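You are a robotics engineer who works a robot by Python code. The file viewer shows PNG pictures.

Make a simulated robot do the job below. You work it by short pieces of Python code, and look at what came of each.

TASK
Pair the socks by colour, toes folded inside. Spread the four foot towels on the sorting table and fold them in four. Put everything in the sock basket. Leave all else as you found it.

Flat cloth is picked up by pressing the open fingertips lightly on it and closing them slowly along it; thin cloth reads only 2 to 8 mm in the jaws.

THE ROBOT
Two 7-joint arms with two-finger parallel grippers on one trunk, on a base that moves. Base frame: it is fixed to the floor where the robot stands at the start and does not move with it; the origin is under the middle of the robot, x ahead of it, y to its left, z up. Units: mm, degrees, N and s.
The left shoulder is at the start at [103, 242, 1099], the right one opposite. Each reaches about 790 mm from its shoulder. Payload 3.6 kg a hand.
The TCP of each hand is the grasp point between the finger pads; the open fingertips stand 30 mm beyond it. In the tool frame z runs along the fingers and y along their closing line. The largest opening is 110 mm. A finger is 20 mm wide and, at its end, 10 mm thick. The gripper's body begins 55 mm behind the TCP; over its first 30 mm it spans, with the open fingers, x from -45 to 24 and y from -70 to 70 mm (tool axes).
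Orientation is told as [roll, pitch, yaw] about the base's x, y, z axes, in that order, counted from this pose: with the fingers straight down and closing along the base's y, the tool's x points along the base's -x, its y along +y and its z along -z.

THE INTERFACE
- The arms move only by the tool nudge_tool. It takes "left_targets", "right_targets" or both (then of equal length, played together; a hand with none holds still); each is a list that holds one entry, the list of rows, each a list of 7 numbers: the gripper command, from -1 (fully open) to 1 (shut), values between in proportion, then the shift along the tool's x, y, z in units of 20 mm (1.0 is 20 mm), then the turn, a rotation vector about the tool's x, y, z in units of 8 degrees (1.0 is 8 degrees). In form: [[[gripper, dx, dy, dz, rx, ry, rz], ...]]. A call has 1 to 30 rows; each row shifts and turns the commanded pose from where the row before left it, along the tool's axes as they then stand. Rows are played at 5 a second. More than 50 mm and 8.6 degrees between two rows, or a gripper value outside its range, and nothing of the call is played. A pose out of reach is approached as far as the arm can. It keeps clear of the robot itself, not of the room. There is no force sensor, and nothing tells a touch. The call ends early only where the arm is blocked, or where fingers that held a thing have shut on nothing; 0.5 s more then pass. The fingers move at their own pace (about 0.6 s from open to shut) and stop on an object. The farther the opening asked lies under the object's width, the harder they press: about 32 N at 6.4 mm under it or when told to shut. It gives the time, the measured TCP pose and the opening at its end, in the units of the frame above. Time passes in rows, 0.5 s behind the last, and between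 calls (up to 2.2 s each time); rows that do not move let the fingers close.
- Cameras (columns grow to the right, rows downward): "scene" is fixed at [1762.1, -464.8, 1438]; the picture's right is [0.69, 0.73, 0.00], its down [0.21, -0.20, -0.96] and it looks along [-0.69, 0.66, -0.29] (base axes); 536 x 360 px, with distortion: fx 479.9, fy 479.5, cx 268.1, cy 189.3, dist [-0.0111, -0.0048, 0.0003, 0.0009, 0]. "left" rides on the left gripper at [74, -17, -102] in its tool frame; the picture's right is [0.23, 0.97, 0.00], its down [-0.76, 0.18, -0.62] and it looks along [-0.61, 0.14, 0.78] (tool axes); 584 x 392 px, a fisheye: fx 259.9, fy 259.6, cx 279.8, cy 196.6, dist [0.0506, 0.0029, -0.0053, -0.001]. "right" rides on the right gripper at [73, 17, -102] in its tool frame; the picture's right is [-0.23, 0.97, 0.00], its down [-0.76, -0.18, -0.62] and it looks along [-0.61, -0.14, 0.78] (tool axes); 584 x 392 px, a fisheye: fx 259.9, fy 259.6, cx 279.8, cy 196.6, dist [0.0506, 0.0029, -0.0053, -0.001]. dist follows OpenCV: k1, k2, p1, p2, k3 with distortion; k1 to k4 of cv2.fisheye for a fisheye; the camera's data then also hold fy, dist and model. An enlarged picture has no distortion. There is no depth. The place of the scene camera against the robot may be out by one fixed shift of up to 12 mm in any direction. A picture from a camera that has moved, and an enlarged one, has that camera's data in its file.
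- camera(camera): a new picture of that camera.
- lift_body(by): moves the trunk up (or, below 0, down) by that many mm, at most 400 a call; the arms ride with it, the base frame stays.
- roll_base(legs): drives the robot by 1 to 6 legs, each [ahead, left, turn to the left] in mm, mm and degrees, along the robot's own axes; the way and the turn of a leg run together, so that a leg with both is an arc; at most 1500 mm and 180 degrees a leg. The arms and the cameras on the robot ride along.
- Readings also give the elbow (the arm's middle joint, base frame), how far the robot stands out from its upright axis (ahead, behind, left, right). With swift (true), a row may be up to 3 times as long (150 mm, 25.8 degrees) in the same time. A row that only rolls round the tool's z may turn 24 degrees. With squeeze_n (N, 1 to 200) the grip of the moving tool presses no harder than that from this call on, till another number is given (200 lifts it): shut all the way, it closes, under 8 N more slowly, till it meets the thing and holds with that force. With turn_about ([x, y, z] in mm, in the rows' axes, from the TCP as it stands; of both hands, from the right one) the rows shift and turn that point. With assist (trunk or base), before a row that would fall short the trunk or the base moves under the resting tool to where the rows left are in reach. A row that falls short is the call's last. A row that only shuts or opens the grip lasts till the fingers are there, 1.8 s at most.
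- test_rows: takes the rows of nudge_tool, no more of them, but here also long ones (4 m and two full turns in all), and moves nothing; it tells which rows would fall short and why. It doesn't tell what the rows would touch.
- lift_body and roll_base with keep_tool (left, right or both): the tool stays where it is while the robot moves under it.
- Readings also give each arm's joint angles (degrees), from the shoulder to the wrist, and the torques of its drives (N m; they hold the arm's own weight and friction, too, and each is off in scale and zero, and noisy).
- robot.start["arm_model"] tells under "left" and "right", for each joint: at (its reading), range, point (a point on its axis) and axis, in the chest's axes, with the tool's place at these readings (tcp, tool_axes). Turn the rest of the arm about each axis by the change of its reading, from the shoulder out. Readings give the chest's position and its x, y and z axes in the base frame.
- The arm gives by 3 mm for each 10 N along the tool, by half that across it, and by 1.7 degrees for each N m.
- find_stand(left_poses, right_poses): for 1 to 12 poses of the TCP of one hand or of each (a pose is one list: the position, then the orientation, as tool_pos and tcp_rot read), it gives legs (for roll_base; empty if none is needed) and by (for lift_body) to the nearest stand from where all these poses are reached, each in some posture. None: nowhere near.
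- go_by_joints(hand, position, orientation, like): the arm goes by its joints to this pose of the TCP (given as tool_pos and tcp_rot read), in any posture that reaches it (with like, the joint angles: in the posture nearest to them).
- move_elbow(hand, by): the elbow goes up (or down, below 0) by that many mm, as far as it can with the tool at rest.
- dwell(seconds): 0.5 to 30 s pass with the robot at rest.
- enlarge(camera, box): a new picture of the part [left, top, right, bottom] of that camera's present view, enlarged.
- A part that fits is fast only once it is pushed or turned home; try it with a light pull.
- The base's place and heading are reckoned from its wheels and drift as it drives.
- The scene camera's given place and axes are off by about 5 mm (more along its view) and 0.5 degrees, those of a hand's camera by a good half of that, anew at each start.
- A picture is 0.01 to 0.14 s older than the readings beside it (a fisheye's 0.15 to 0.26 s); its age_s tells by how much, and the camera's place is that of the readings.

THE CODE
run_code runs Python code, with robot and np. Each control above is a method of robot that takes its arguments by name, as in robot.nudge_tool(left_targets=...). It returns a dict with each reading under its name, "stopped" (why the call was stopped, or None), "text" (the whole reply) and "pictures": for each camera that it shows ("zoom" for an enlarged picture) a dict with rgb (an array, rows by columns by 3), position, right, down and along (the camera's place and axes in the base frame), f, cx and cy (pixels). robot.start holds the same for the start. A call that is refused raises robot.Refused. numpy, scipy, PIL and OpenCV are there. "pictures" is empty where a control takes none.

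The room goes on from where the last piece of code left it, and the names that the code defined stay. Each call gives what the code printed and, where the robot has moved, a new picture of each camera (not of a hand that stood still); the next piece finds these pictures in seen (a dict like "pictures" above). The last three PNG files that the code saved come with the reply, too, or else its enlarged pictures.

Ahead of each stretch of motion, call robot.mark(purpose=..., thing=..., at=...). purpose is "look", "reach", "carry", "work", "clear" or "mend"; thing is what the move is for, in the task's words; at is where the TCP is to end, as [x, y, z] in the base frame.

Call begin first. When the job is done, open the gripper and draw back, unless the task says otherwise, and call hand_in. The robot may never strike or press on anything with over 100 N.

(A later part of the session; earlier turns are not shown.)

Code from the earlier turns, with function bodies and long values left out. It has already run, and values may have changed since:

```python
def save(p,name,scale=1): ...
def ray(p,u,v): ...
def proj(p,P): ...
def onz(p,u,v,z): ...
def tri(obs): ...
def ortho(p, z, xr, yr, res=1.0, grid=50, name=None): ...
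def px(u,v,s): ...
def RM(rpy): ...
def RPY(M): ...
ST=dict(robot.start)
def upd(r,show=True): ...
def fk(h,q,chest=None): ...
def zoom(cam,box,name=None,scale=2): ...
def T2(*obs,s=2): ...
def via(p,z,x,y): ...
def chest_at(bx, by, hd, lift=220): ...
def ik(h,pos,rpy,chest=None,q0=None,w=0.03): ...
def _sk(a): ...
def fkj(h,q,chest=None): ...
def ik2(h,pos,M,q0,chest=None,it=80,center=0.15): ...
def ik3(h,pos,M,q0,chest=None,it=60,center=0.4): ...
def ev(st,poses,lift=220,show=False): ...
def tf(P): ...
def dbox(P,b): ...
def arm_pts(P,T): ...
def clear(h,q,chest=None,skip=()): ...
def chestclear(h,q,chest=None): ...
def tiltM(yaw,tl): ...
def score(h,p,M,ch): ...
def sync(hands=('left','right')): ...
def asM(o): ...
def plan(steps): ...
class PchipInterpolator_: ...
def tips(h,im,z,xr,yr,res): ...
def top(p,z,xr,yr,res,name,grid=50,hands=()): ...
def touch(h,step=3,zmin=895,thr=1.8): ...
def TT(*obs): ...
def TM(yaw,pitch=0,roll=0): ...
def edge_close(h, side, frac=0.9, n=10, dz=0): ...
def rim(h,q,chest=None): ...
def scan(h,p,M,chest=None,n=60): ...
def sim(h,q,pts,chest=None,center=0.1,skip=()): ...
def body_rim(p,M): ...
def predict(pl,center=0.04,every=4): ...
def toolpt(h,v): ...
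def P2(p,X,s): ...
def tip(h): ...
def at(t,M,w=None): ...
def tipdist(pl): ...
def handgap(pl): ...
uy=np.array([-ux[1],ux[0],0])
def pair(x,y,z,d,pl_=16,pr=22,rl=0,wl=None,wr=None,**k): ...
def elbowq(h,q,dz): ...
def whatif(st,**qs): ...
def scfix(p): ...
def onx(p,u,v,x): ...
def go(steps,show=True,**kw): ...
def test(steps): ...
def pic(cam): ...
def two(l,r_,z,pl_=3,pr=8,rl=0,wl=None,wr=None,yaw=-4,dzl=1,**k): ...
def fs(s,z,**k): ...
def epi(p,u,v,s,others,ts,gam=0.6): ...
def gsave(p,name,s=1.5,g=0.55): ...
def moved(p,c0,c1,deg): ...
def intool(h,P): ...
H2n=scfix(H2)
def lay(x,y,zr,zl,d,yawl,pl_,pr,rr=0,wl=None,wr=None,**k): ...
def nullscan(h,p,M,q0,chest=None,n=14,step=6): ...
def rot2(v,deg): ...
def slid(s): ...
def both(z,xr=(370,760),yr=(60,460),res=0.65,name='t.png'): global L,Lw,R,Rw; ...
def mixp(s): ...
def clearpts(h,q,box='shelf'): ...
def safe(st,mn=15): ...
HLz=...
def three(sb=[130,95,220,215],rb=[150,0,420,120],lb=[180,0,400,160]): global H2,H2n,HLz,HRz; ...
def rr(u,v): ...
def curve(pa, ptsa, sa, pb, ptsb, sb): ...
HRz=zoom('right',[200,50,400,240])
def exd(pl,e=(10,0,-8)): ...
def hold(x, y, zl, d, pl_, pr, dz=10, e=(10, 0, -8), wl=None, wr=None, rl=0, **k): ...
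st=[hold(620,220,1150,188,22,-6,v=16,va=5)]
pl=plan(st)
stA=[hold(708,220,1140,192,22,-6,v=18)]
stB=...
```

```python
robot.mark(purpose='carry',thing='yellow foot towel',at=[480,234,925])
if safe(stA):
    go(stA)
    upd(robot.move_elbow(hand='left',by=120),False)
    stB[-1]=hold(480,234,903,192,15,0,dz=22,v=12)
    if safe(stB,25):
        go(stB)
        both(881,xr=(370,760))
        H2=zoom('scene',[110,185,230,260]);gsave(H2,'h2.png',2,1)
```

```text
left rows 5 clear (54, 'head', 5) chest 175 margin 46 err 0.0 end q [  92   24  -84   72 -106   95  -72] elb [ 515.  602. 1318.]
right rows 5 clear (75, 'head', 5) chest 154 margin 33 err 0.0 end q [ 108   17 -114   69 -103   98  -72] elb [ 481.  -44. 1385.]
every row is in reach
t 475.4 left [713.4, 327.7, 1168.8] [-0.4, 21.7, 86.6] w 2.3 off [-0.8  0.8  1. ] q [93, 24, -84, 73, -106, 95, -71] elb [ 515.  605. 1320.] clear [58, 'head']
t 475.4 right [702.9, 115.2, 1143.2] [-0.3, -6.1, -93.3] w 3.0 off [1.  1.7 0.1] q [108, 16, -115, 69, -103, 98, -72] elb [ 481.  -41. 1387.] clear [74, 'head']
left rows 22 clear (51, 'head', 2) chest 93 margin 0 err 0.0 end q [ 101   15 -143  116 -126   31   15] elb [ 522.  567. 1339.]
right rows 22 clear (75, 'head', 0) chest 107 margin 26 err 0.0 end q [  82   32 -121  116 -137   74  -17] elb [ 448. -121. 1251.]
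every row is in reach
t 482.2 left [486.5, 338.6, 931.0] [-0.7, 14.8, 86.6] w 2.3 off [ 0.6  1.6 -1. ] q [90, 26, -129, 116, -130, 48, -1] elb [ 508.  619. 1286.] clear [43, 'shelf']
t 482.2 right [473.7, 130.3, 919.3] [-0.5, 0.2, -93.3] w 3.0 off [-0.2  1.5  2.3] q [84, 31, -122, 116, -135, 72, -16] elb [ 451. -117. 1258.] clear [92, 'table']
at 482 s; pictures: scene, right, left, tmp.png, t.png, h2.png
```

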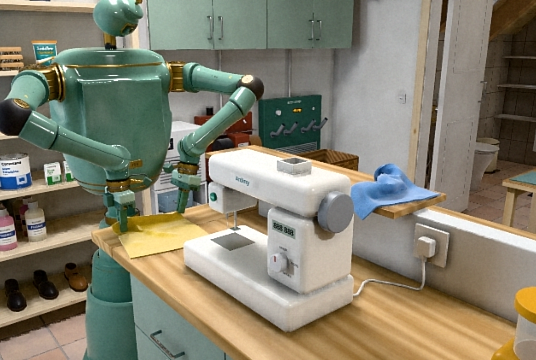

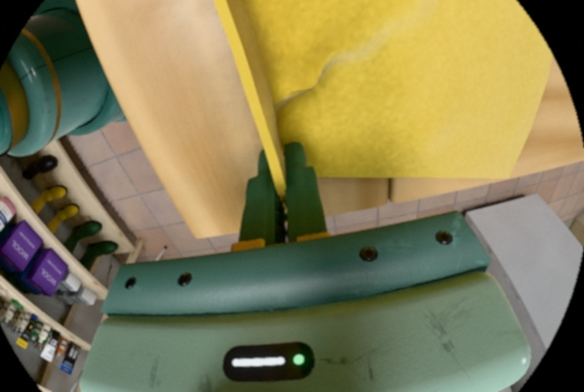

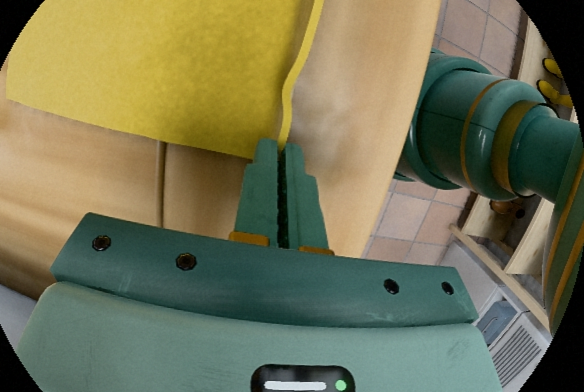

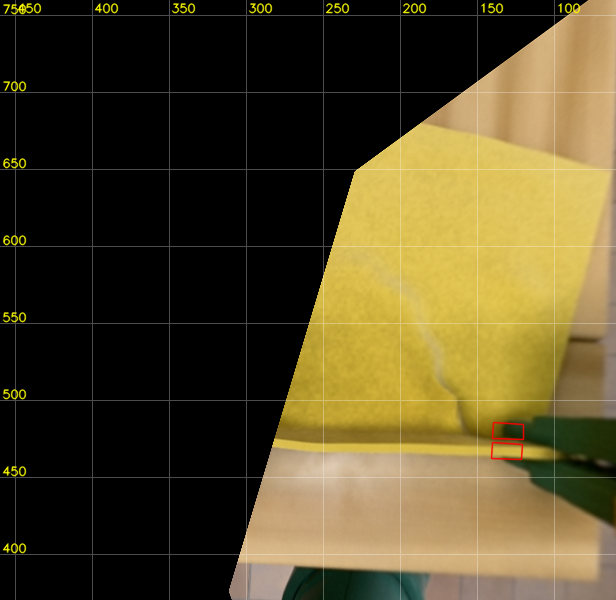

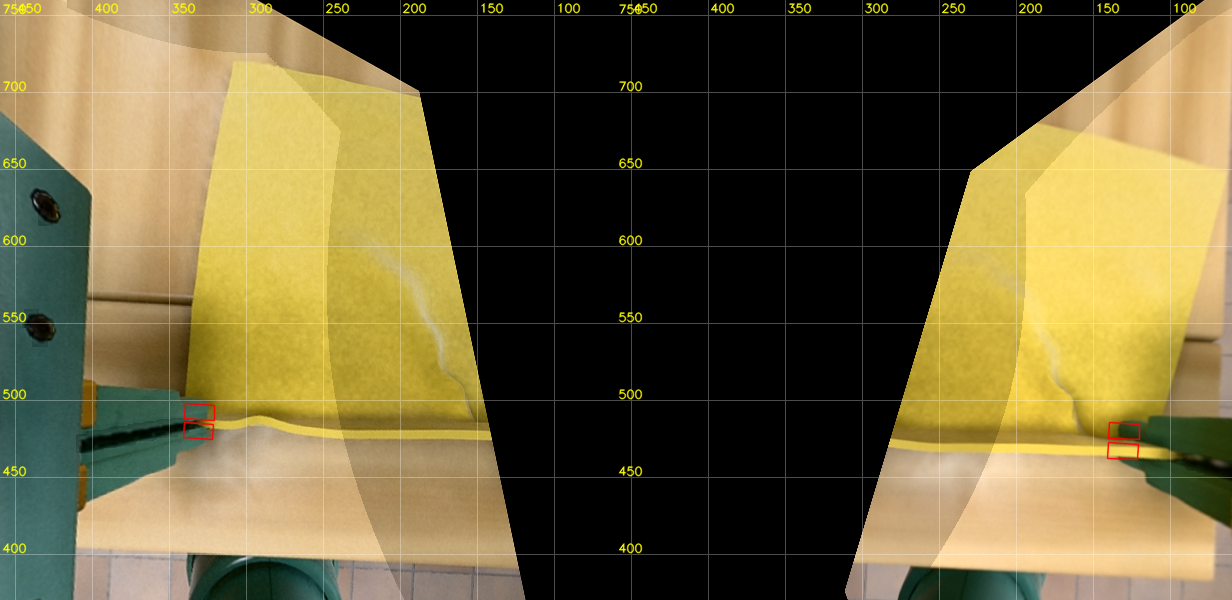

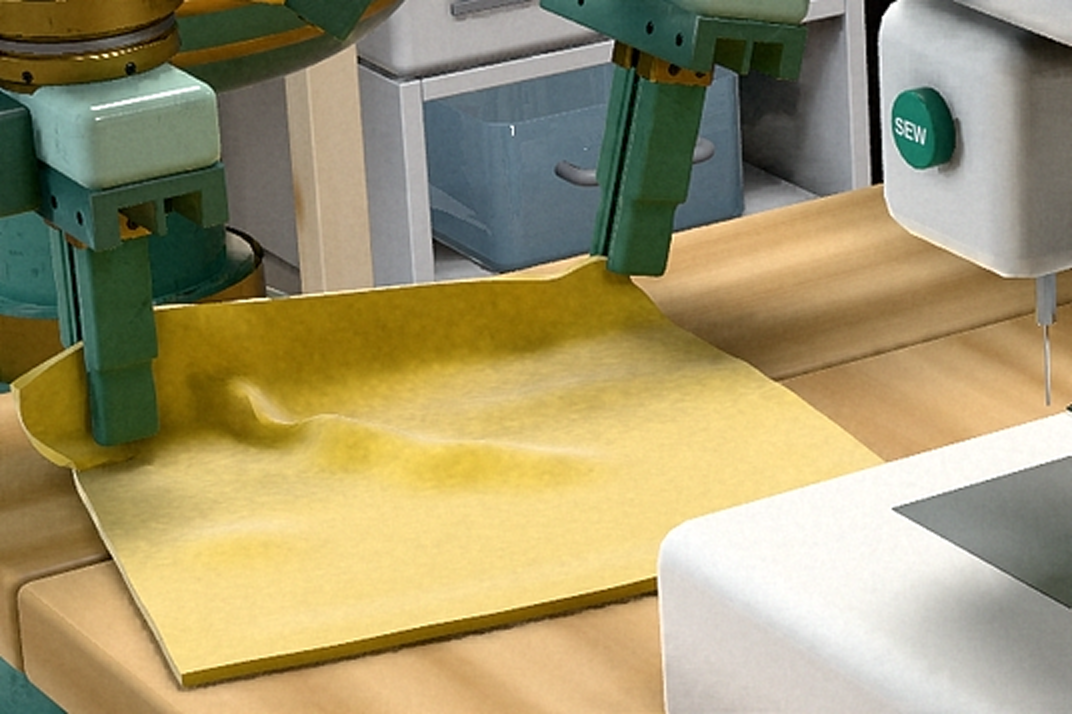

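```python
st=[dict(L=at([468,340,897],TM(88,13,0)),R=at([472,139,887],TM(-91,1,0)),v=10),dict(L=at([450,343,890],TM(90,12,0)),R=at([468,143,886],TM(-89,2,0)),v=10)]
st2=[dict(L=at([440,344,892],None or TM(90,12,0),40),R=at([454,143,888],TM(-89,2,0),40),n=4),
     dict(L=at([446,344,925],TM(90,11,0)),R=at([460,141,935],TM(-89,3,0)),v=18),
     dict(L=at([600,330,985],TM(88,6,0)),R=at([600,120,980],TM(-93,8,0)),v=30)]
pl=plan(st);print(exd(pl),handgap(plan(st+st2)))
if safe(st+st2,25):
    go(st+st2[:1],show=False)
    robot.mark(purpose='clear',thing='yellow foot towel',at=[600,225,1012])
    go(st2[1:])
    both(881,xr=(370,760),yr=(30,430))
    H2=zoom('scene',[110,185,230,260]);gsave(H2,'h2.png',2,1)
```

```text
[192, 193, 193, 194, 194, 195] 44.0
left rows 18 clear (33, 'shelf', 6) chest 50 margin 17 err 0.0 end q [ 101   21 -121   98 -102   64  -33] elb [ 516.  592. 1343.]
right rows 18 clear (88, 'table', 4) chest 87 margin 20 err 0.0 end q [  93   35 -112   99 -110   72  -46] elb [ 448. -133. 1306.]
every row is in reach
t 487.0 left [600.3, 333.7, 1014.9] [-0.3, 5.9, 88.1] w 39.8 off [0.2 0.6 0.1] q [102, 21, -123, 98, -101, 63, -32] elb [ 517.  590. 1349.] clear [86, 'shelf']
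t 487.0 right [600.1, 118.3, 1011.3] [-0.3, 8.0, -93.2] w 40.0 off [0.3 2.5 1.6] q [93, 34, -112, 99, -110, 72, -46] elb [ 449. -131. 1307.] clear [149, 'head']
at 487 s; pictures: scene, right, left, tmp.png, t.png, h2.png
```

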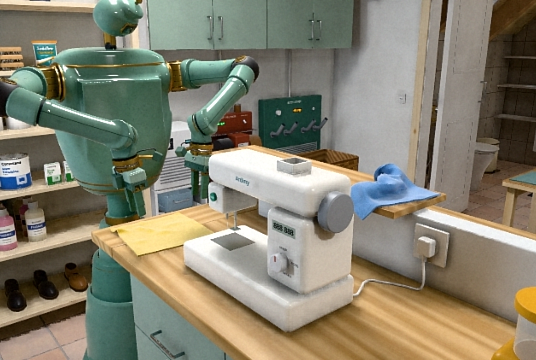

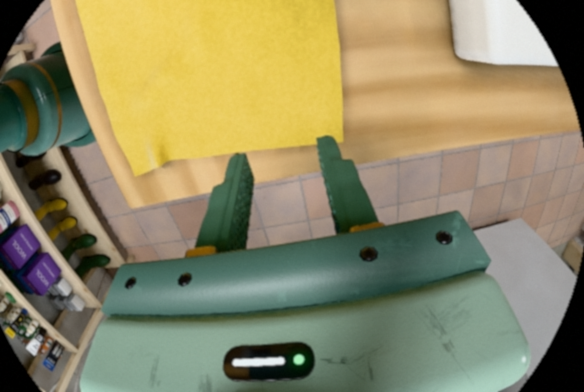

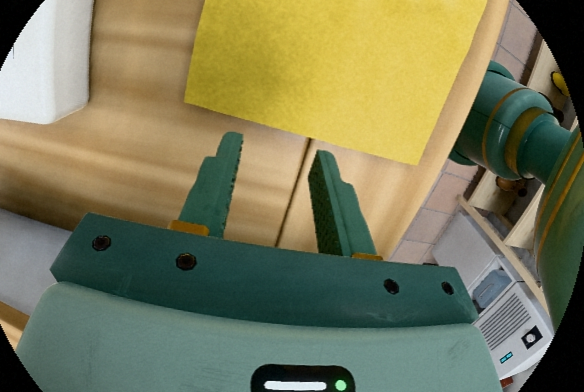

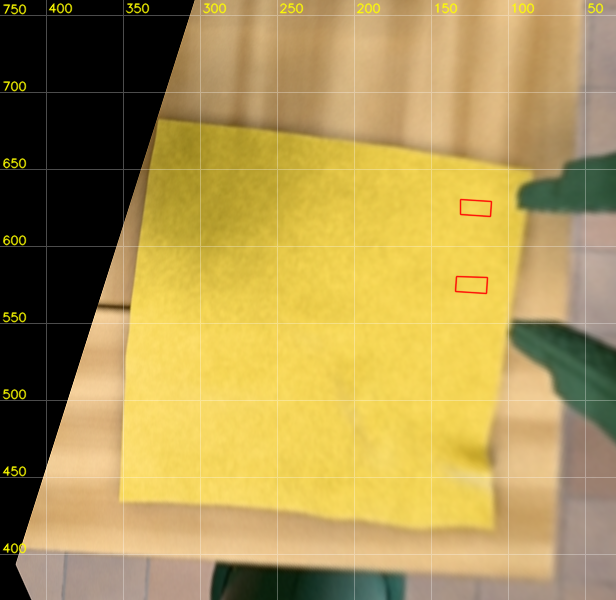

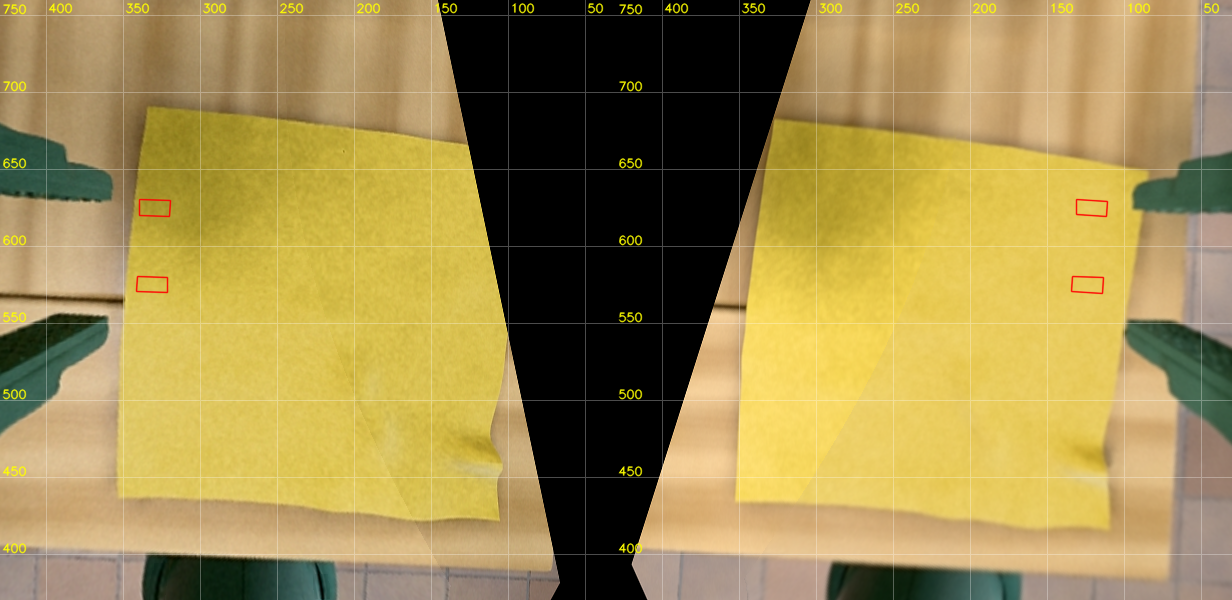

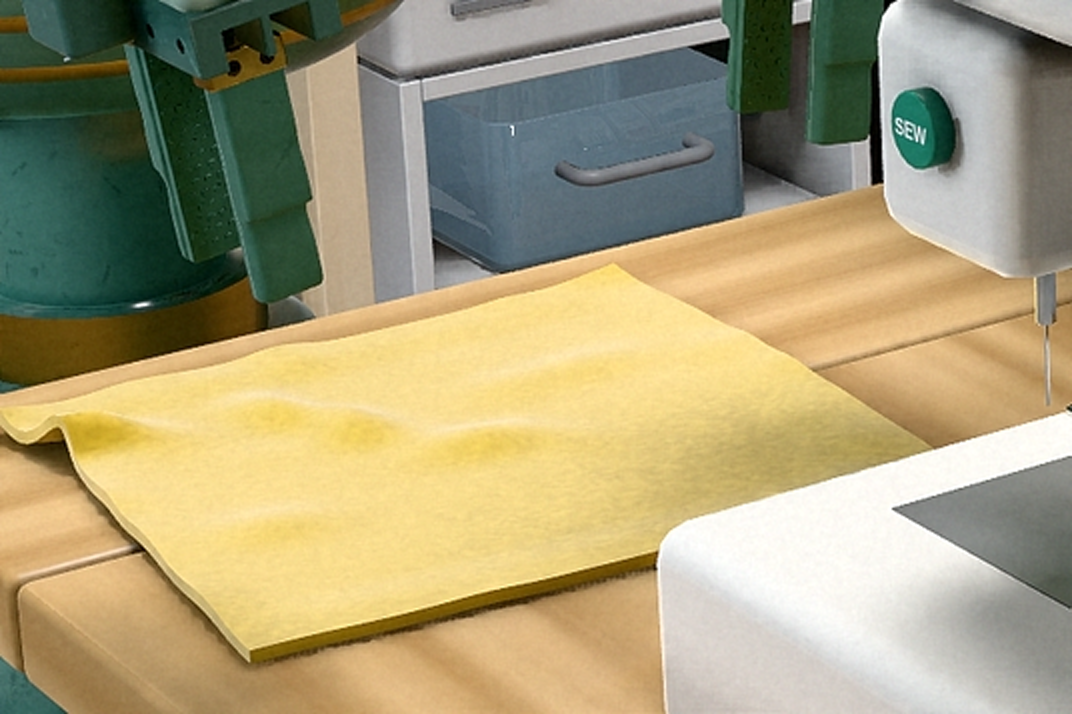

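```python
gl=np.array([677.5,315.]);gr=np.array([642,103.])
st=[two(gl,gr,905,rl=1.5,wl=40,wr=40,yaw=-7.5,v=28),two(gl,gr,878.5,rl=1.5,yaw=-7.5,v=12)]
if safe(st):
    robot.mark(purpose='reach',thing='far edge of the yellow foot towel',at=[660,209,909])
    go(st)
    go([dict(L=edge_close('left',-1),R=edge_close('right',1),n=9),dict(L=(None,None,0),R=(None,None,0),n=1)])
    HRz=zoom('right',[200,60,400,240]);gsave(HRz,'hr.png',1.2,1)
    HLz=zoom('left',[180,60,380,240]);gsave(HLz,'hl.png',1.2,1)
    H2=zoom('scene',[100,185,220,260]);gsave(H2,'h2.png',2,1)
```

```text
left rows 8 clear (47, 'head', 5) chest 132 margin 24 err 0.0 end q [  83    6 -122   57  -94   66  -63] elb [ 518.  508. 1250.]
right rows 8 clear (77, 'table', 8) chest 179 margin 35 err 0.0 end q [  79   27 -111   75 -107   65  -55] elb [ 457.  -97. 1240.]
every row is in reach
t 489.0 left [680.3, 318.1, 911.8] [1.3, 2.7, 82.6] w 39.8 off [1.8 1.6 2.4] q [84, 6, -123, 57, -93, 66, -63] elb [ 519.  508. 1254.] clear [47, 'head']
t 489.0 right [642.2, 101.1, 910.2] [-1.8, 8.0, -97.5] w 40.0 off [-0.   2.3  2. ] q [80, 27, -111, 76, -106, 65, -55] elb [ 459.  -96. 1242.] clear [80, 'table']
t 496.3 left [662.6, 319.9, 912.0] [0.8, 3.0, 82.5] w 4.6 off [2.  1.1 2.6] q [86, 8, -124, 65, -95, 63, -56] elb [ 521.  522. 1262.] clear [64, 'mach']
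t 496.3 right [624.1, 103.4, 910.5] [-1.8, 8.2, -97.3] w 3.9 off [-0.3  2.4  2.3] q [80, 29, -112, 81, -108, 64, -51] elb [ 454. -106. 1244.] clear [80, 'table']
at 496 s; pictures: scene, right, left, hr.png, hl.png, h2.png
```

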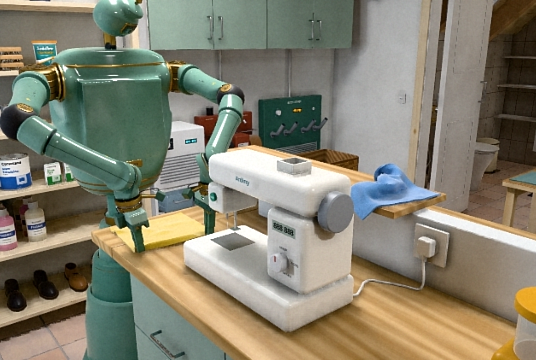

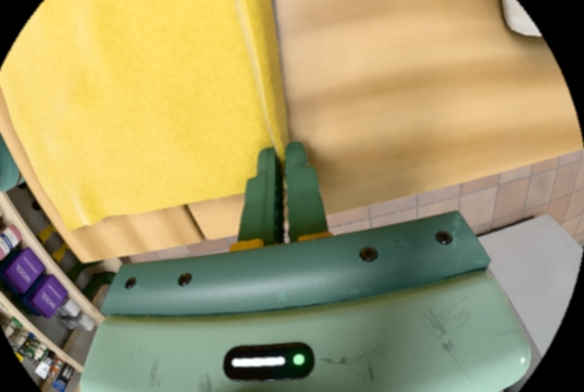

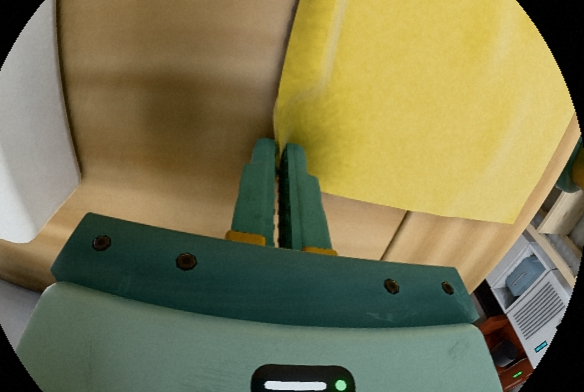

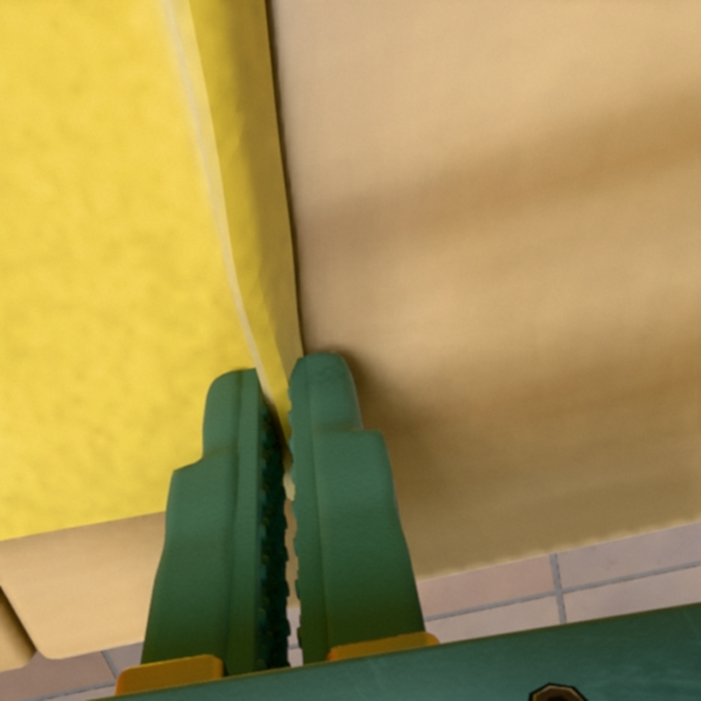

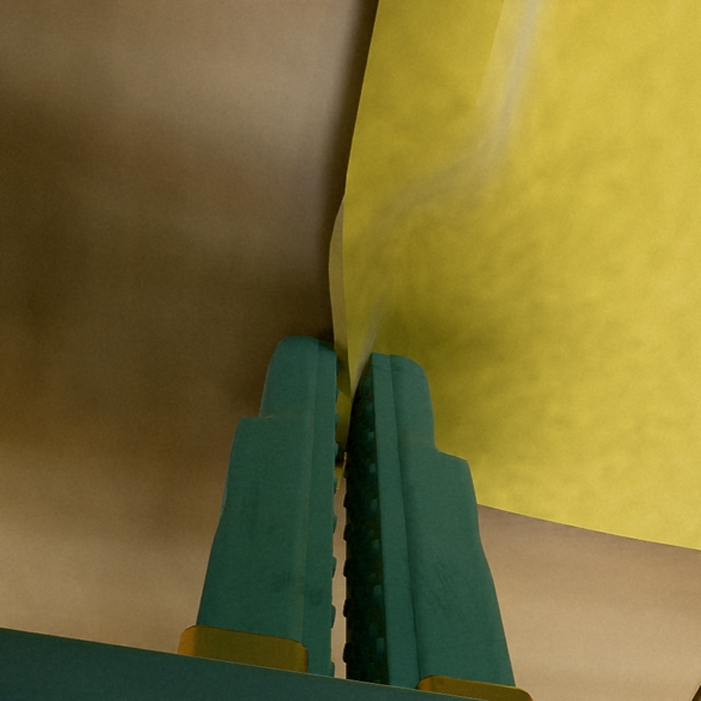

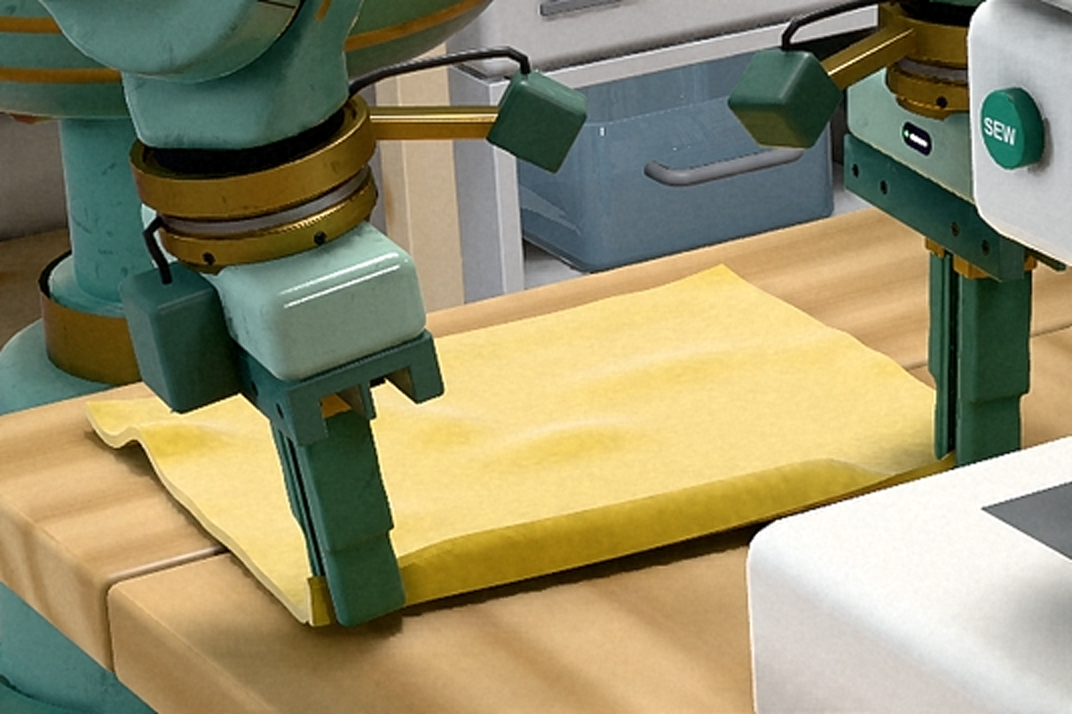

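```python
tl=tip('left')[:2];tr=tip('right')[:2];print(tl,tr)
el=np.array([441+39,353-19-3.]);er=np.array([420+39,109+19-5.]);print(np.linalg.norm(el-er),np.linalg.norm(tl-tr))
st=[two(*mixp(0.12),920,yaw=-7,rl=1,v=20),two(*mixp(0.5),968,yaw=-6,v=24),two(*mixp(0.86),925,yaw=-5,pr=12,v=22)]
if safe(st):
    robot.mark(purpose='work',thing='yellow foot towel',at=[*((el+er)/2).round().tolist(),921])
    go(st);both(881,xr=(390,680),yr=(30,430))
    H2=zoom('scene',[100,185,220,260]);gsave(H2,'h2.png',2,1)
```

```text
[659.65722912 317.37392656] [624.1455487  105.28441873]
209.05740838343903 215.04194655713658
left rows 11 clear (63, 'mach', 0) chest 106 margin 20 err 0.0 end q [  96   18 -127  112 -120   61  -11] elb [ 521.  576. 1314.]
right rows 11 clear (77, 'table', 0) chest 125 margin 23 err 0.0 end q [  84   45 -116  121 -131   64  -23] elb [ 408. -176. 1266.]
every row is in reach
t 499.5 left [506.4, 332.1, 955.5] [-0.4, 3.0, 85.1] w 4.6 off [ 1.1  1.4 -0.5] q [98, 16, -130, 112, -118, 58, -8] elb [ 522.  570. 1324.] clear [86, 'shelf']
t 499.5 right [482.2, 115.3, 956.3] [-0.3, 12.0, -95.1] w 3.9 off [0.6 1.  2. ] q [85, 44, -117, 122, -130, 63, -22] elb [ 411. -175. 1271.] clear [124, 'table']
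at 500 s; pictures: scene, right, left, tmp.png, t.png, h2.png
```

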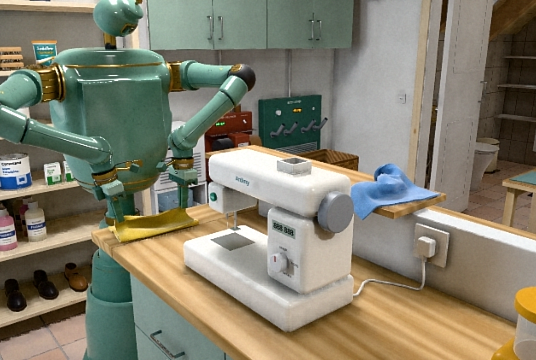

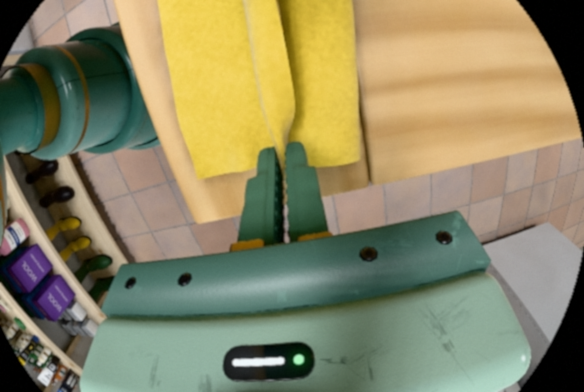

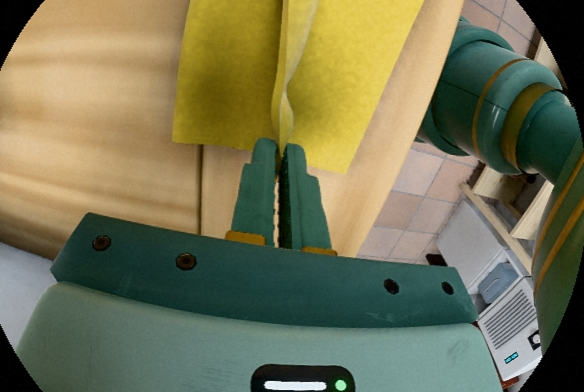

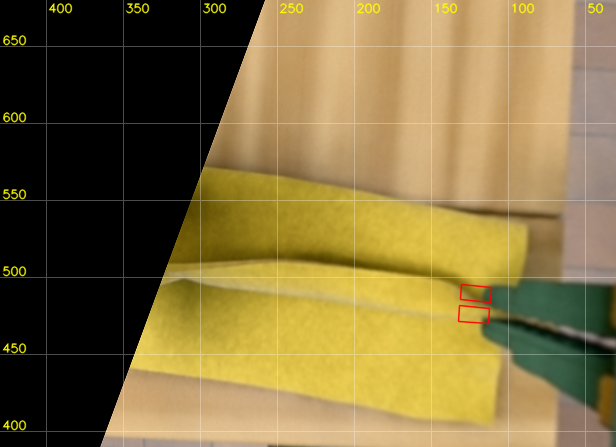

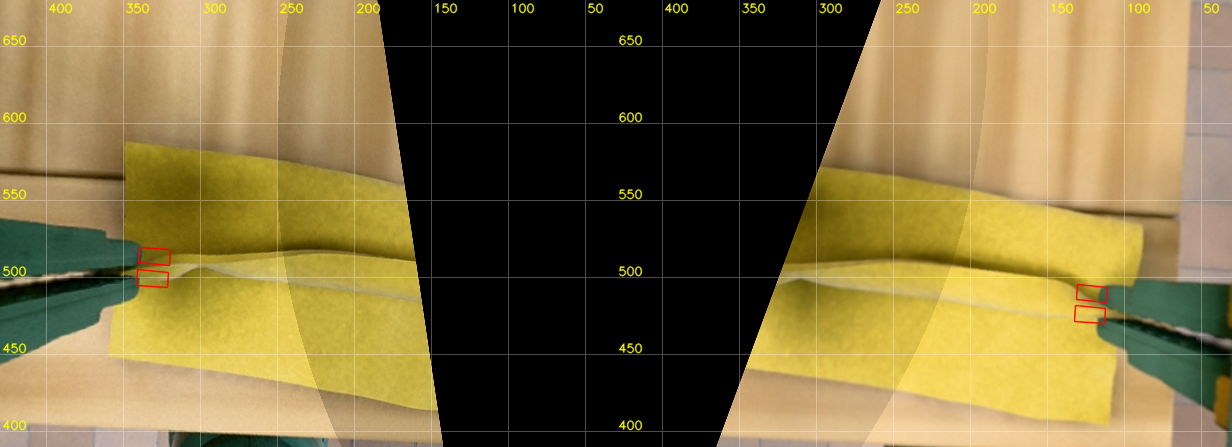

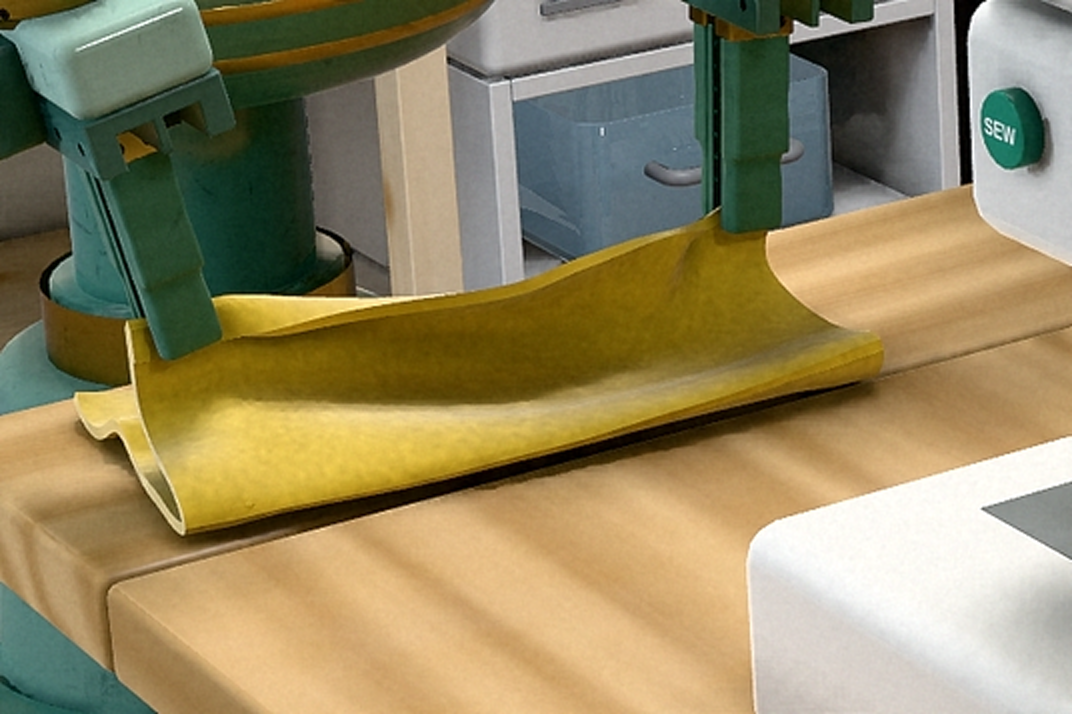

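```python
el=np.array([474,334.5]);er=np.array([447,121.])
st=[two(el+[8,-1],er+[8,-1],902,yaw=-8,pr=14,v=14),two(el,er,890,yaw=-9,pr=14,v=8)]
if safe(st):
    go(st);both(884,xr=(380,620),yr=(50,410),res=0.6)
    H2=zoom('scene',[100,185,220,260]);gsave(H2,'h2.png',2,1)
```

```text
left rows 5 clear (68, 'shelf', 5) chest 80 margin 15 err 0.0 end q [  92   16 -132  114 -127   58   -5] elb [ 522.  565. 1294.]
right rows 5 clear (86, 'table', 5) chest 96 margin 20 err 0.0 end q [  77   47 -118  124 -142   60  -11] elb [ 393. -184. 1238.]
every row is in reach
t 501.0 left [475.4, 337.8, 920.2] [-0.3, 3.0, 80.8] w 4.6 off [ 1.2  1.7 -0.8] q [93, 15, -133, 114, -127, 57, -4] elb [ 523.  564. 1297.] clear [67, 'shelf']
t 501.0 right [446.3, 115.3, 922.1] [-0.4, 14.3, -98.9] w 4.1 off [0.4 1.5 3. ] q [77, 46, -118, 124, -141, 60, -12] elb [ 394. -184. 1241.] clear [89, 'table']
at 501 s; pictures: scene, right, left, tmp.png, t.png, h2.png
```

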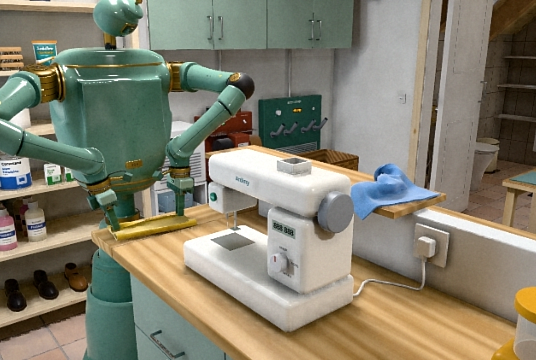

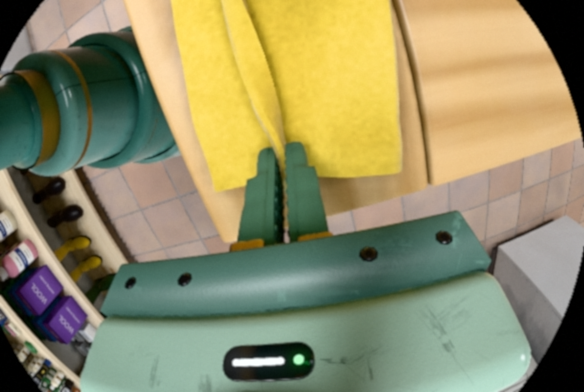

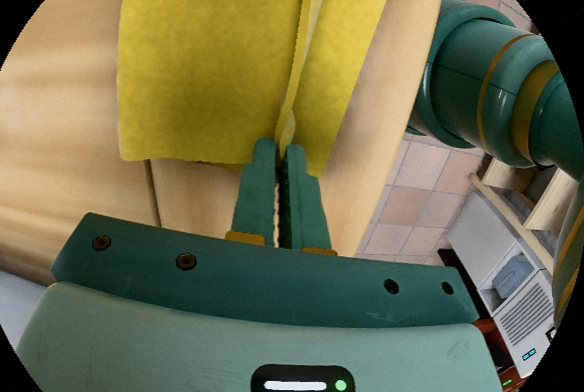

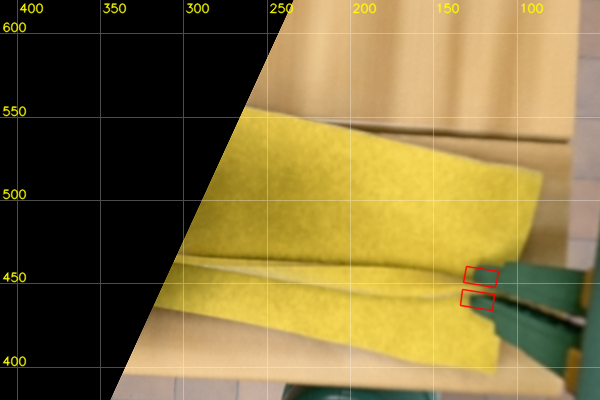

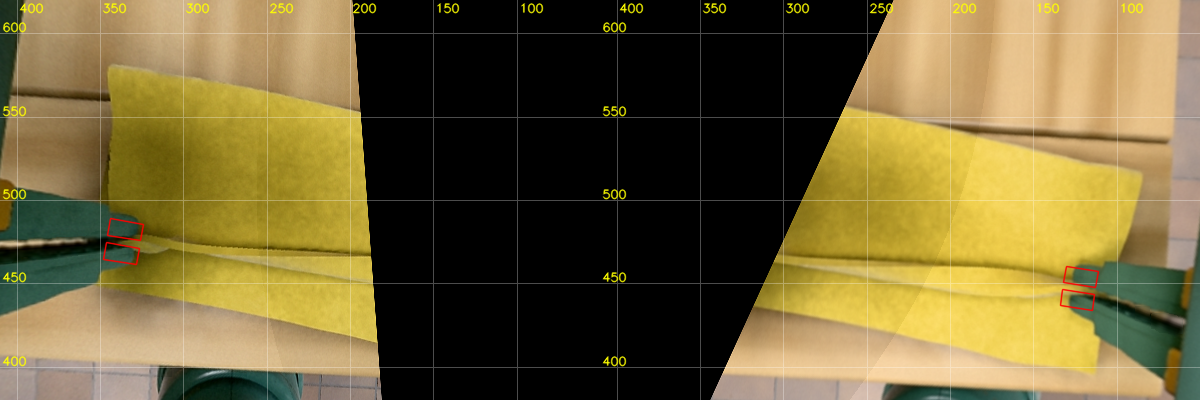

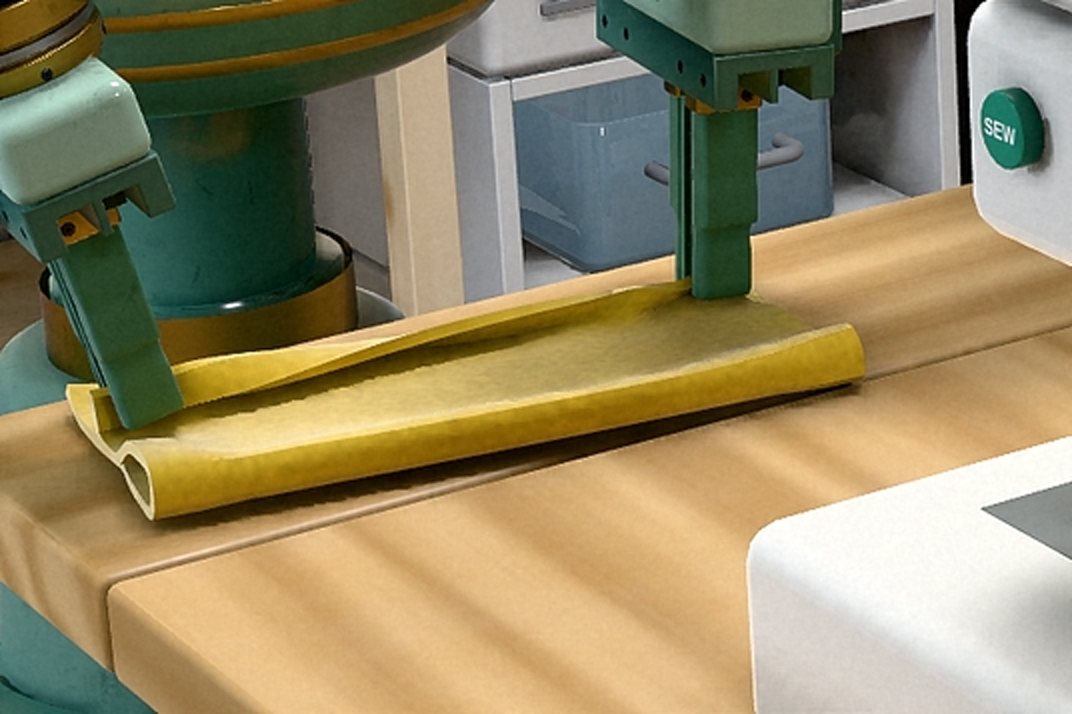

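```python
st=[two(el+[-18,3],er+[-18,3],892,yaw=-9,pr=14,wl=40,wr=40,n=4),
    two(el+[-18,3],er+[-20,3],925,yaw=-9,pr=14,v=16),
    dict(L=at([490,360,1010],TM(100,3,0),44),R=at([460,110,985],TM(-66,8,0),41),v=26)]
if safe(st):
    go(st);both(885,xr=(370,640),yr=(50,410),res=0.6)
    H2=zoom('scene',[100,185,220,260]);gsave(H2,'h2.png',2,1)
```

```text
left rows 12 clear (67, 'shelf', 2) chest 61 margin 15 err 0.0 end q [ 106   27 -123  126 -116   69    2] elb [ 503.  625. 1368.]
right rows 12 clear (86, 'table', 0) chest 74 margin 11 err 0.0 end q [  98   44 -121  129 -120   71  -52] elb [ 416. -175. 1323.]
every row is in reach
t 503.8 left [491.1, 363.1, 1038.9] [-0.4, 3.1, 99.7] w 43.5 off [ 1.4  1.6 -1.1] q [108, 27, -124, 126, -116, 68, 2] elb [ 504.  623. 1374.] clear [69, 'shelf']
t 503.8 right [463.2, 106.9, 1016.7] [-0.1, 8.5, -65.9] w 40.0 off [1.5 0.7 2. ] q [99, 44, -121, 129, -118, 70, -52] elb [ 416. -174. 1327.] clear [186, 'table']
at 504 s; pictures: scene, right, left, tmp.png, t.png, h2.png
```

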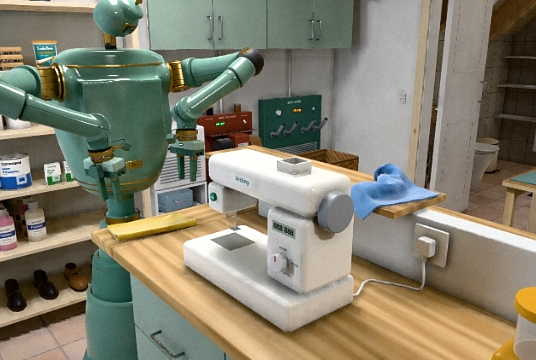

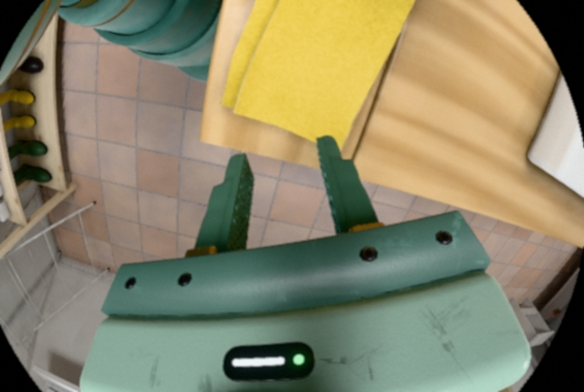

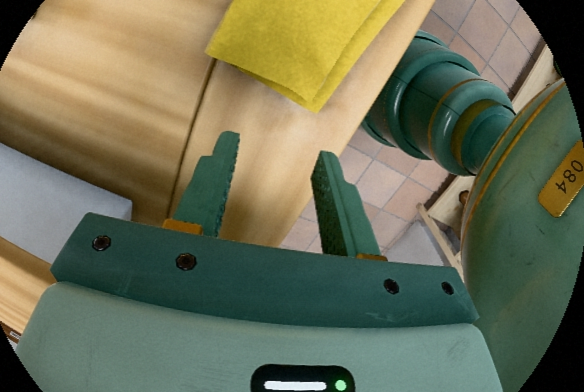

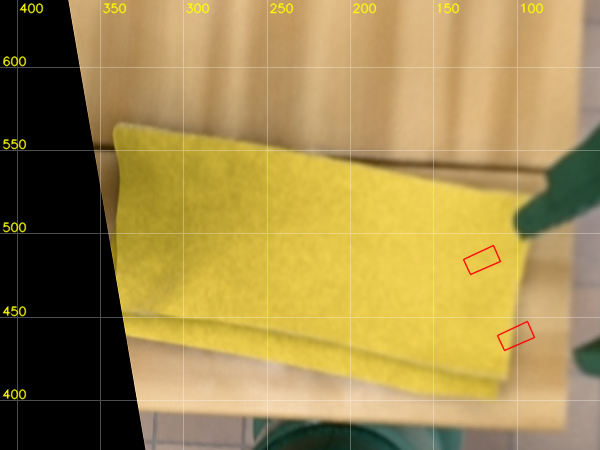

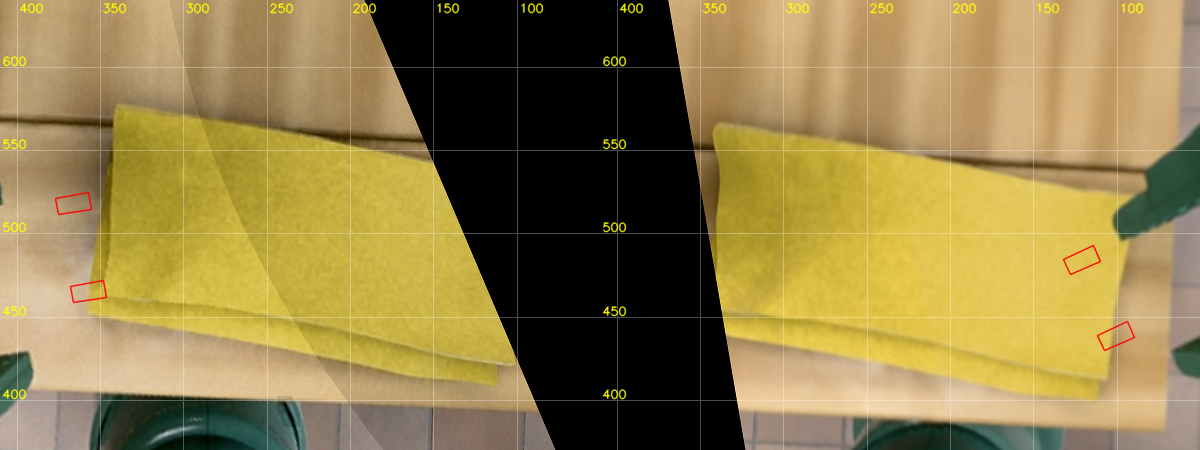

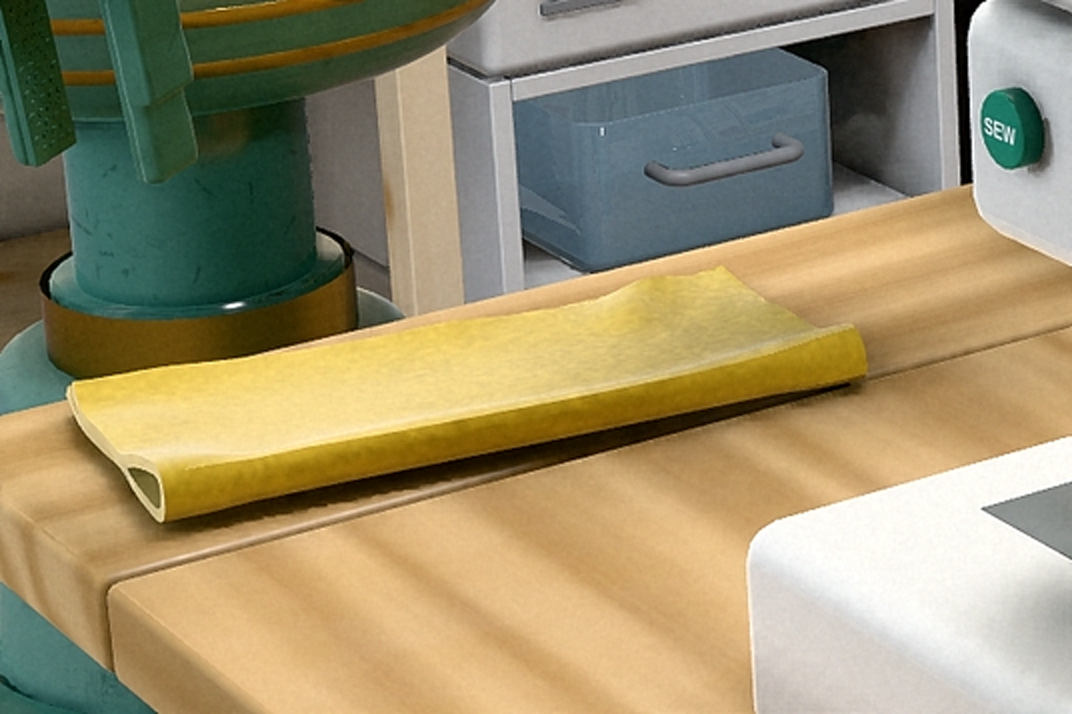

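```python
M2=TM(-9.5,0,9);g2=np.array([465.5,108.5])
st=[dict(L=at([498,385,1110],TM(125,3,0),50),R=at([462,108,945],TM(-34,3,4),41),v=34),
    dict(L=at([525,450,1200],TM(150,3,0),58),R=at([*g2,900],M2,41),v=30),
    dict(R=at([*g2,878.7],M2,41),v=11)]
if safe(st):
    robot.mark(purpose='reach',thing='right end of the yellow foot towel',at=[465,105,909])
    go(st)
    go([dict(R=edge_close('right',-1,dz=-1.5),n=9),dict(R=(None,None,0),n=1)])
    HRz=zoom('right',[200,60,400,240]);gsave(HRz,'hr.png',1.2,1)
    H2=zoom('scene',[100,185,220,260]);gsave(H2,'h2.png',2,1)
```

```text
left rows 11 clear (71, 'shelf', 0) chest 86 margin 14 err 0.0 end q [ 132   48 -113  126  -96   95   16] elb [ 410.  724. 1451.]
right rows 11 clear (73, 'table', 11) chest 71 margin 13 err 0.0 end q [  89   37 -134  119 -135   52  -92] elb [ 436. -147. 1280.]
every row is in reach
t 506.5 left [522.6, 451.3, 1229.7] [-0.3, 3.2, 150.0] w 58.7 off [-1.   0.5 -0.3] q [132, 48, -114, 126, -96, 94, 16] elb [ 409.  724. 1453.] clear [208, 'shelf']
t 506.5 right [465.7, 105.2, 912.1] [8.8, 0.2, -9.4] w 40.2 off [1.  1.3 3.8] q [87, 39, -129, 120, -136, 56, -97] elb [ 428. -156. 1270.] clear [77, 'table']
t 513.3 right [468.0, 122.9, 912.6] [9.3, 0.0, -9.2] w 6.9 off [0.2 0.8 5.8] q [86, 36, -128, 119, -136, 57, -95] elb [ 436. -143. 1265.] clear [77, 'table']
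at 513 s; pictures: scene, right, left, hr.png, h2.png
```

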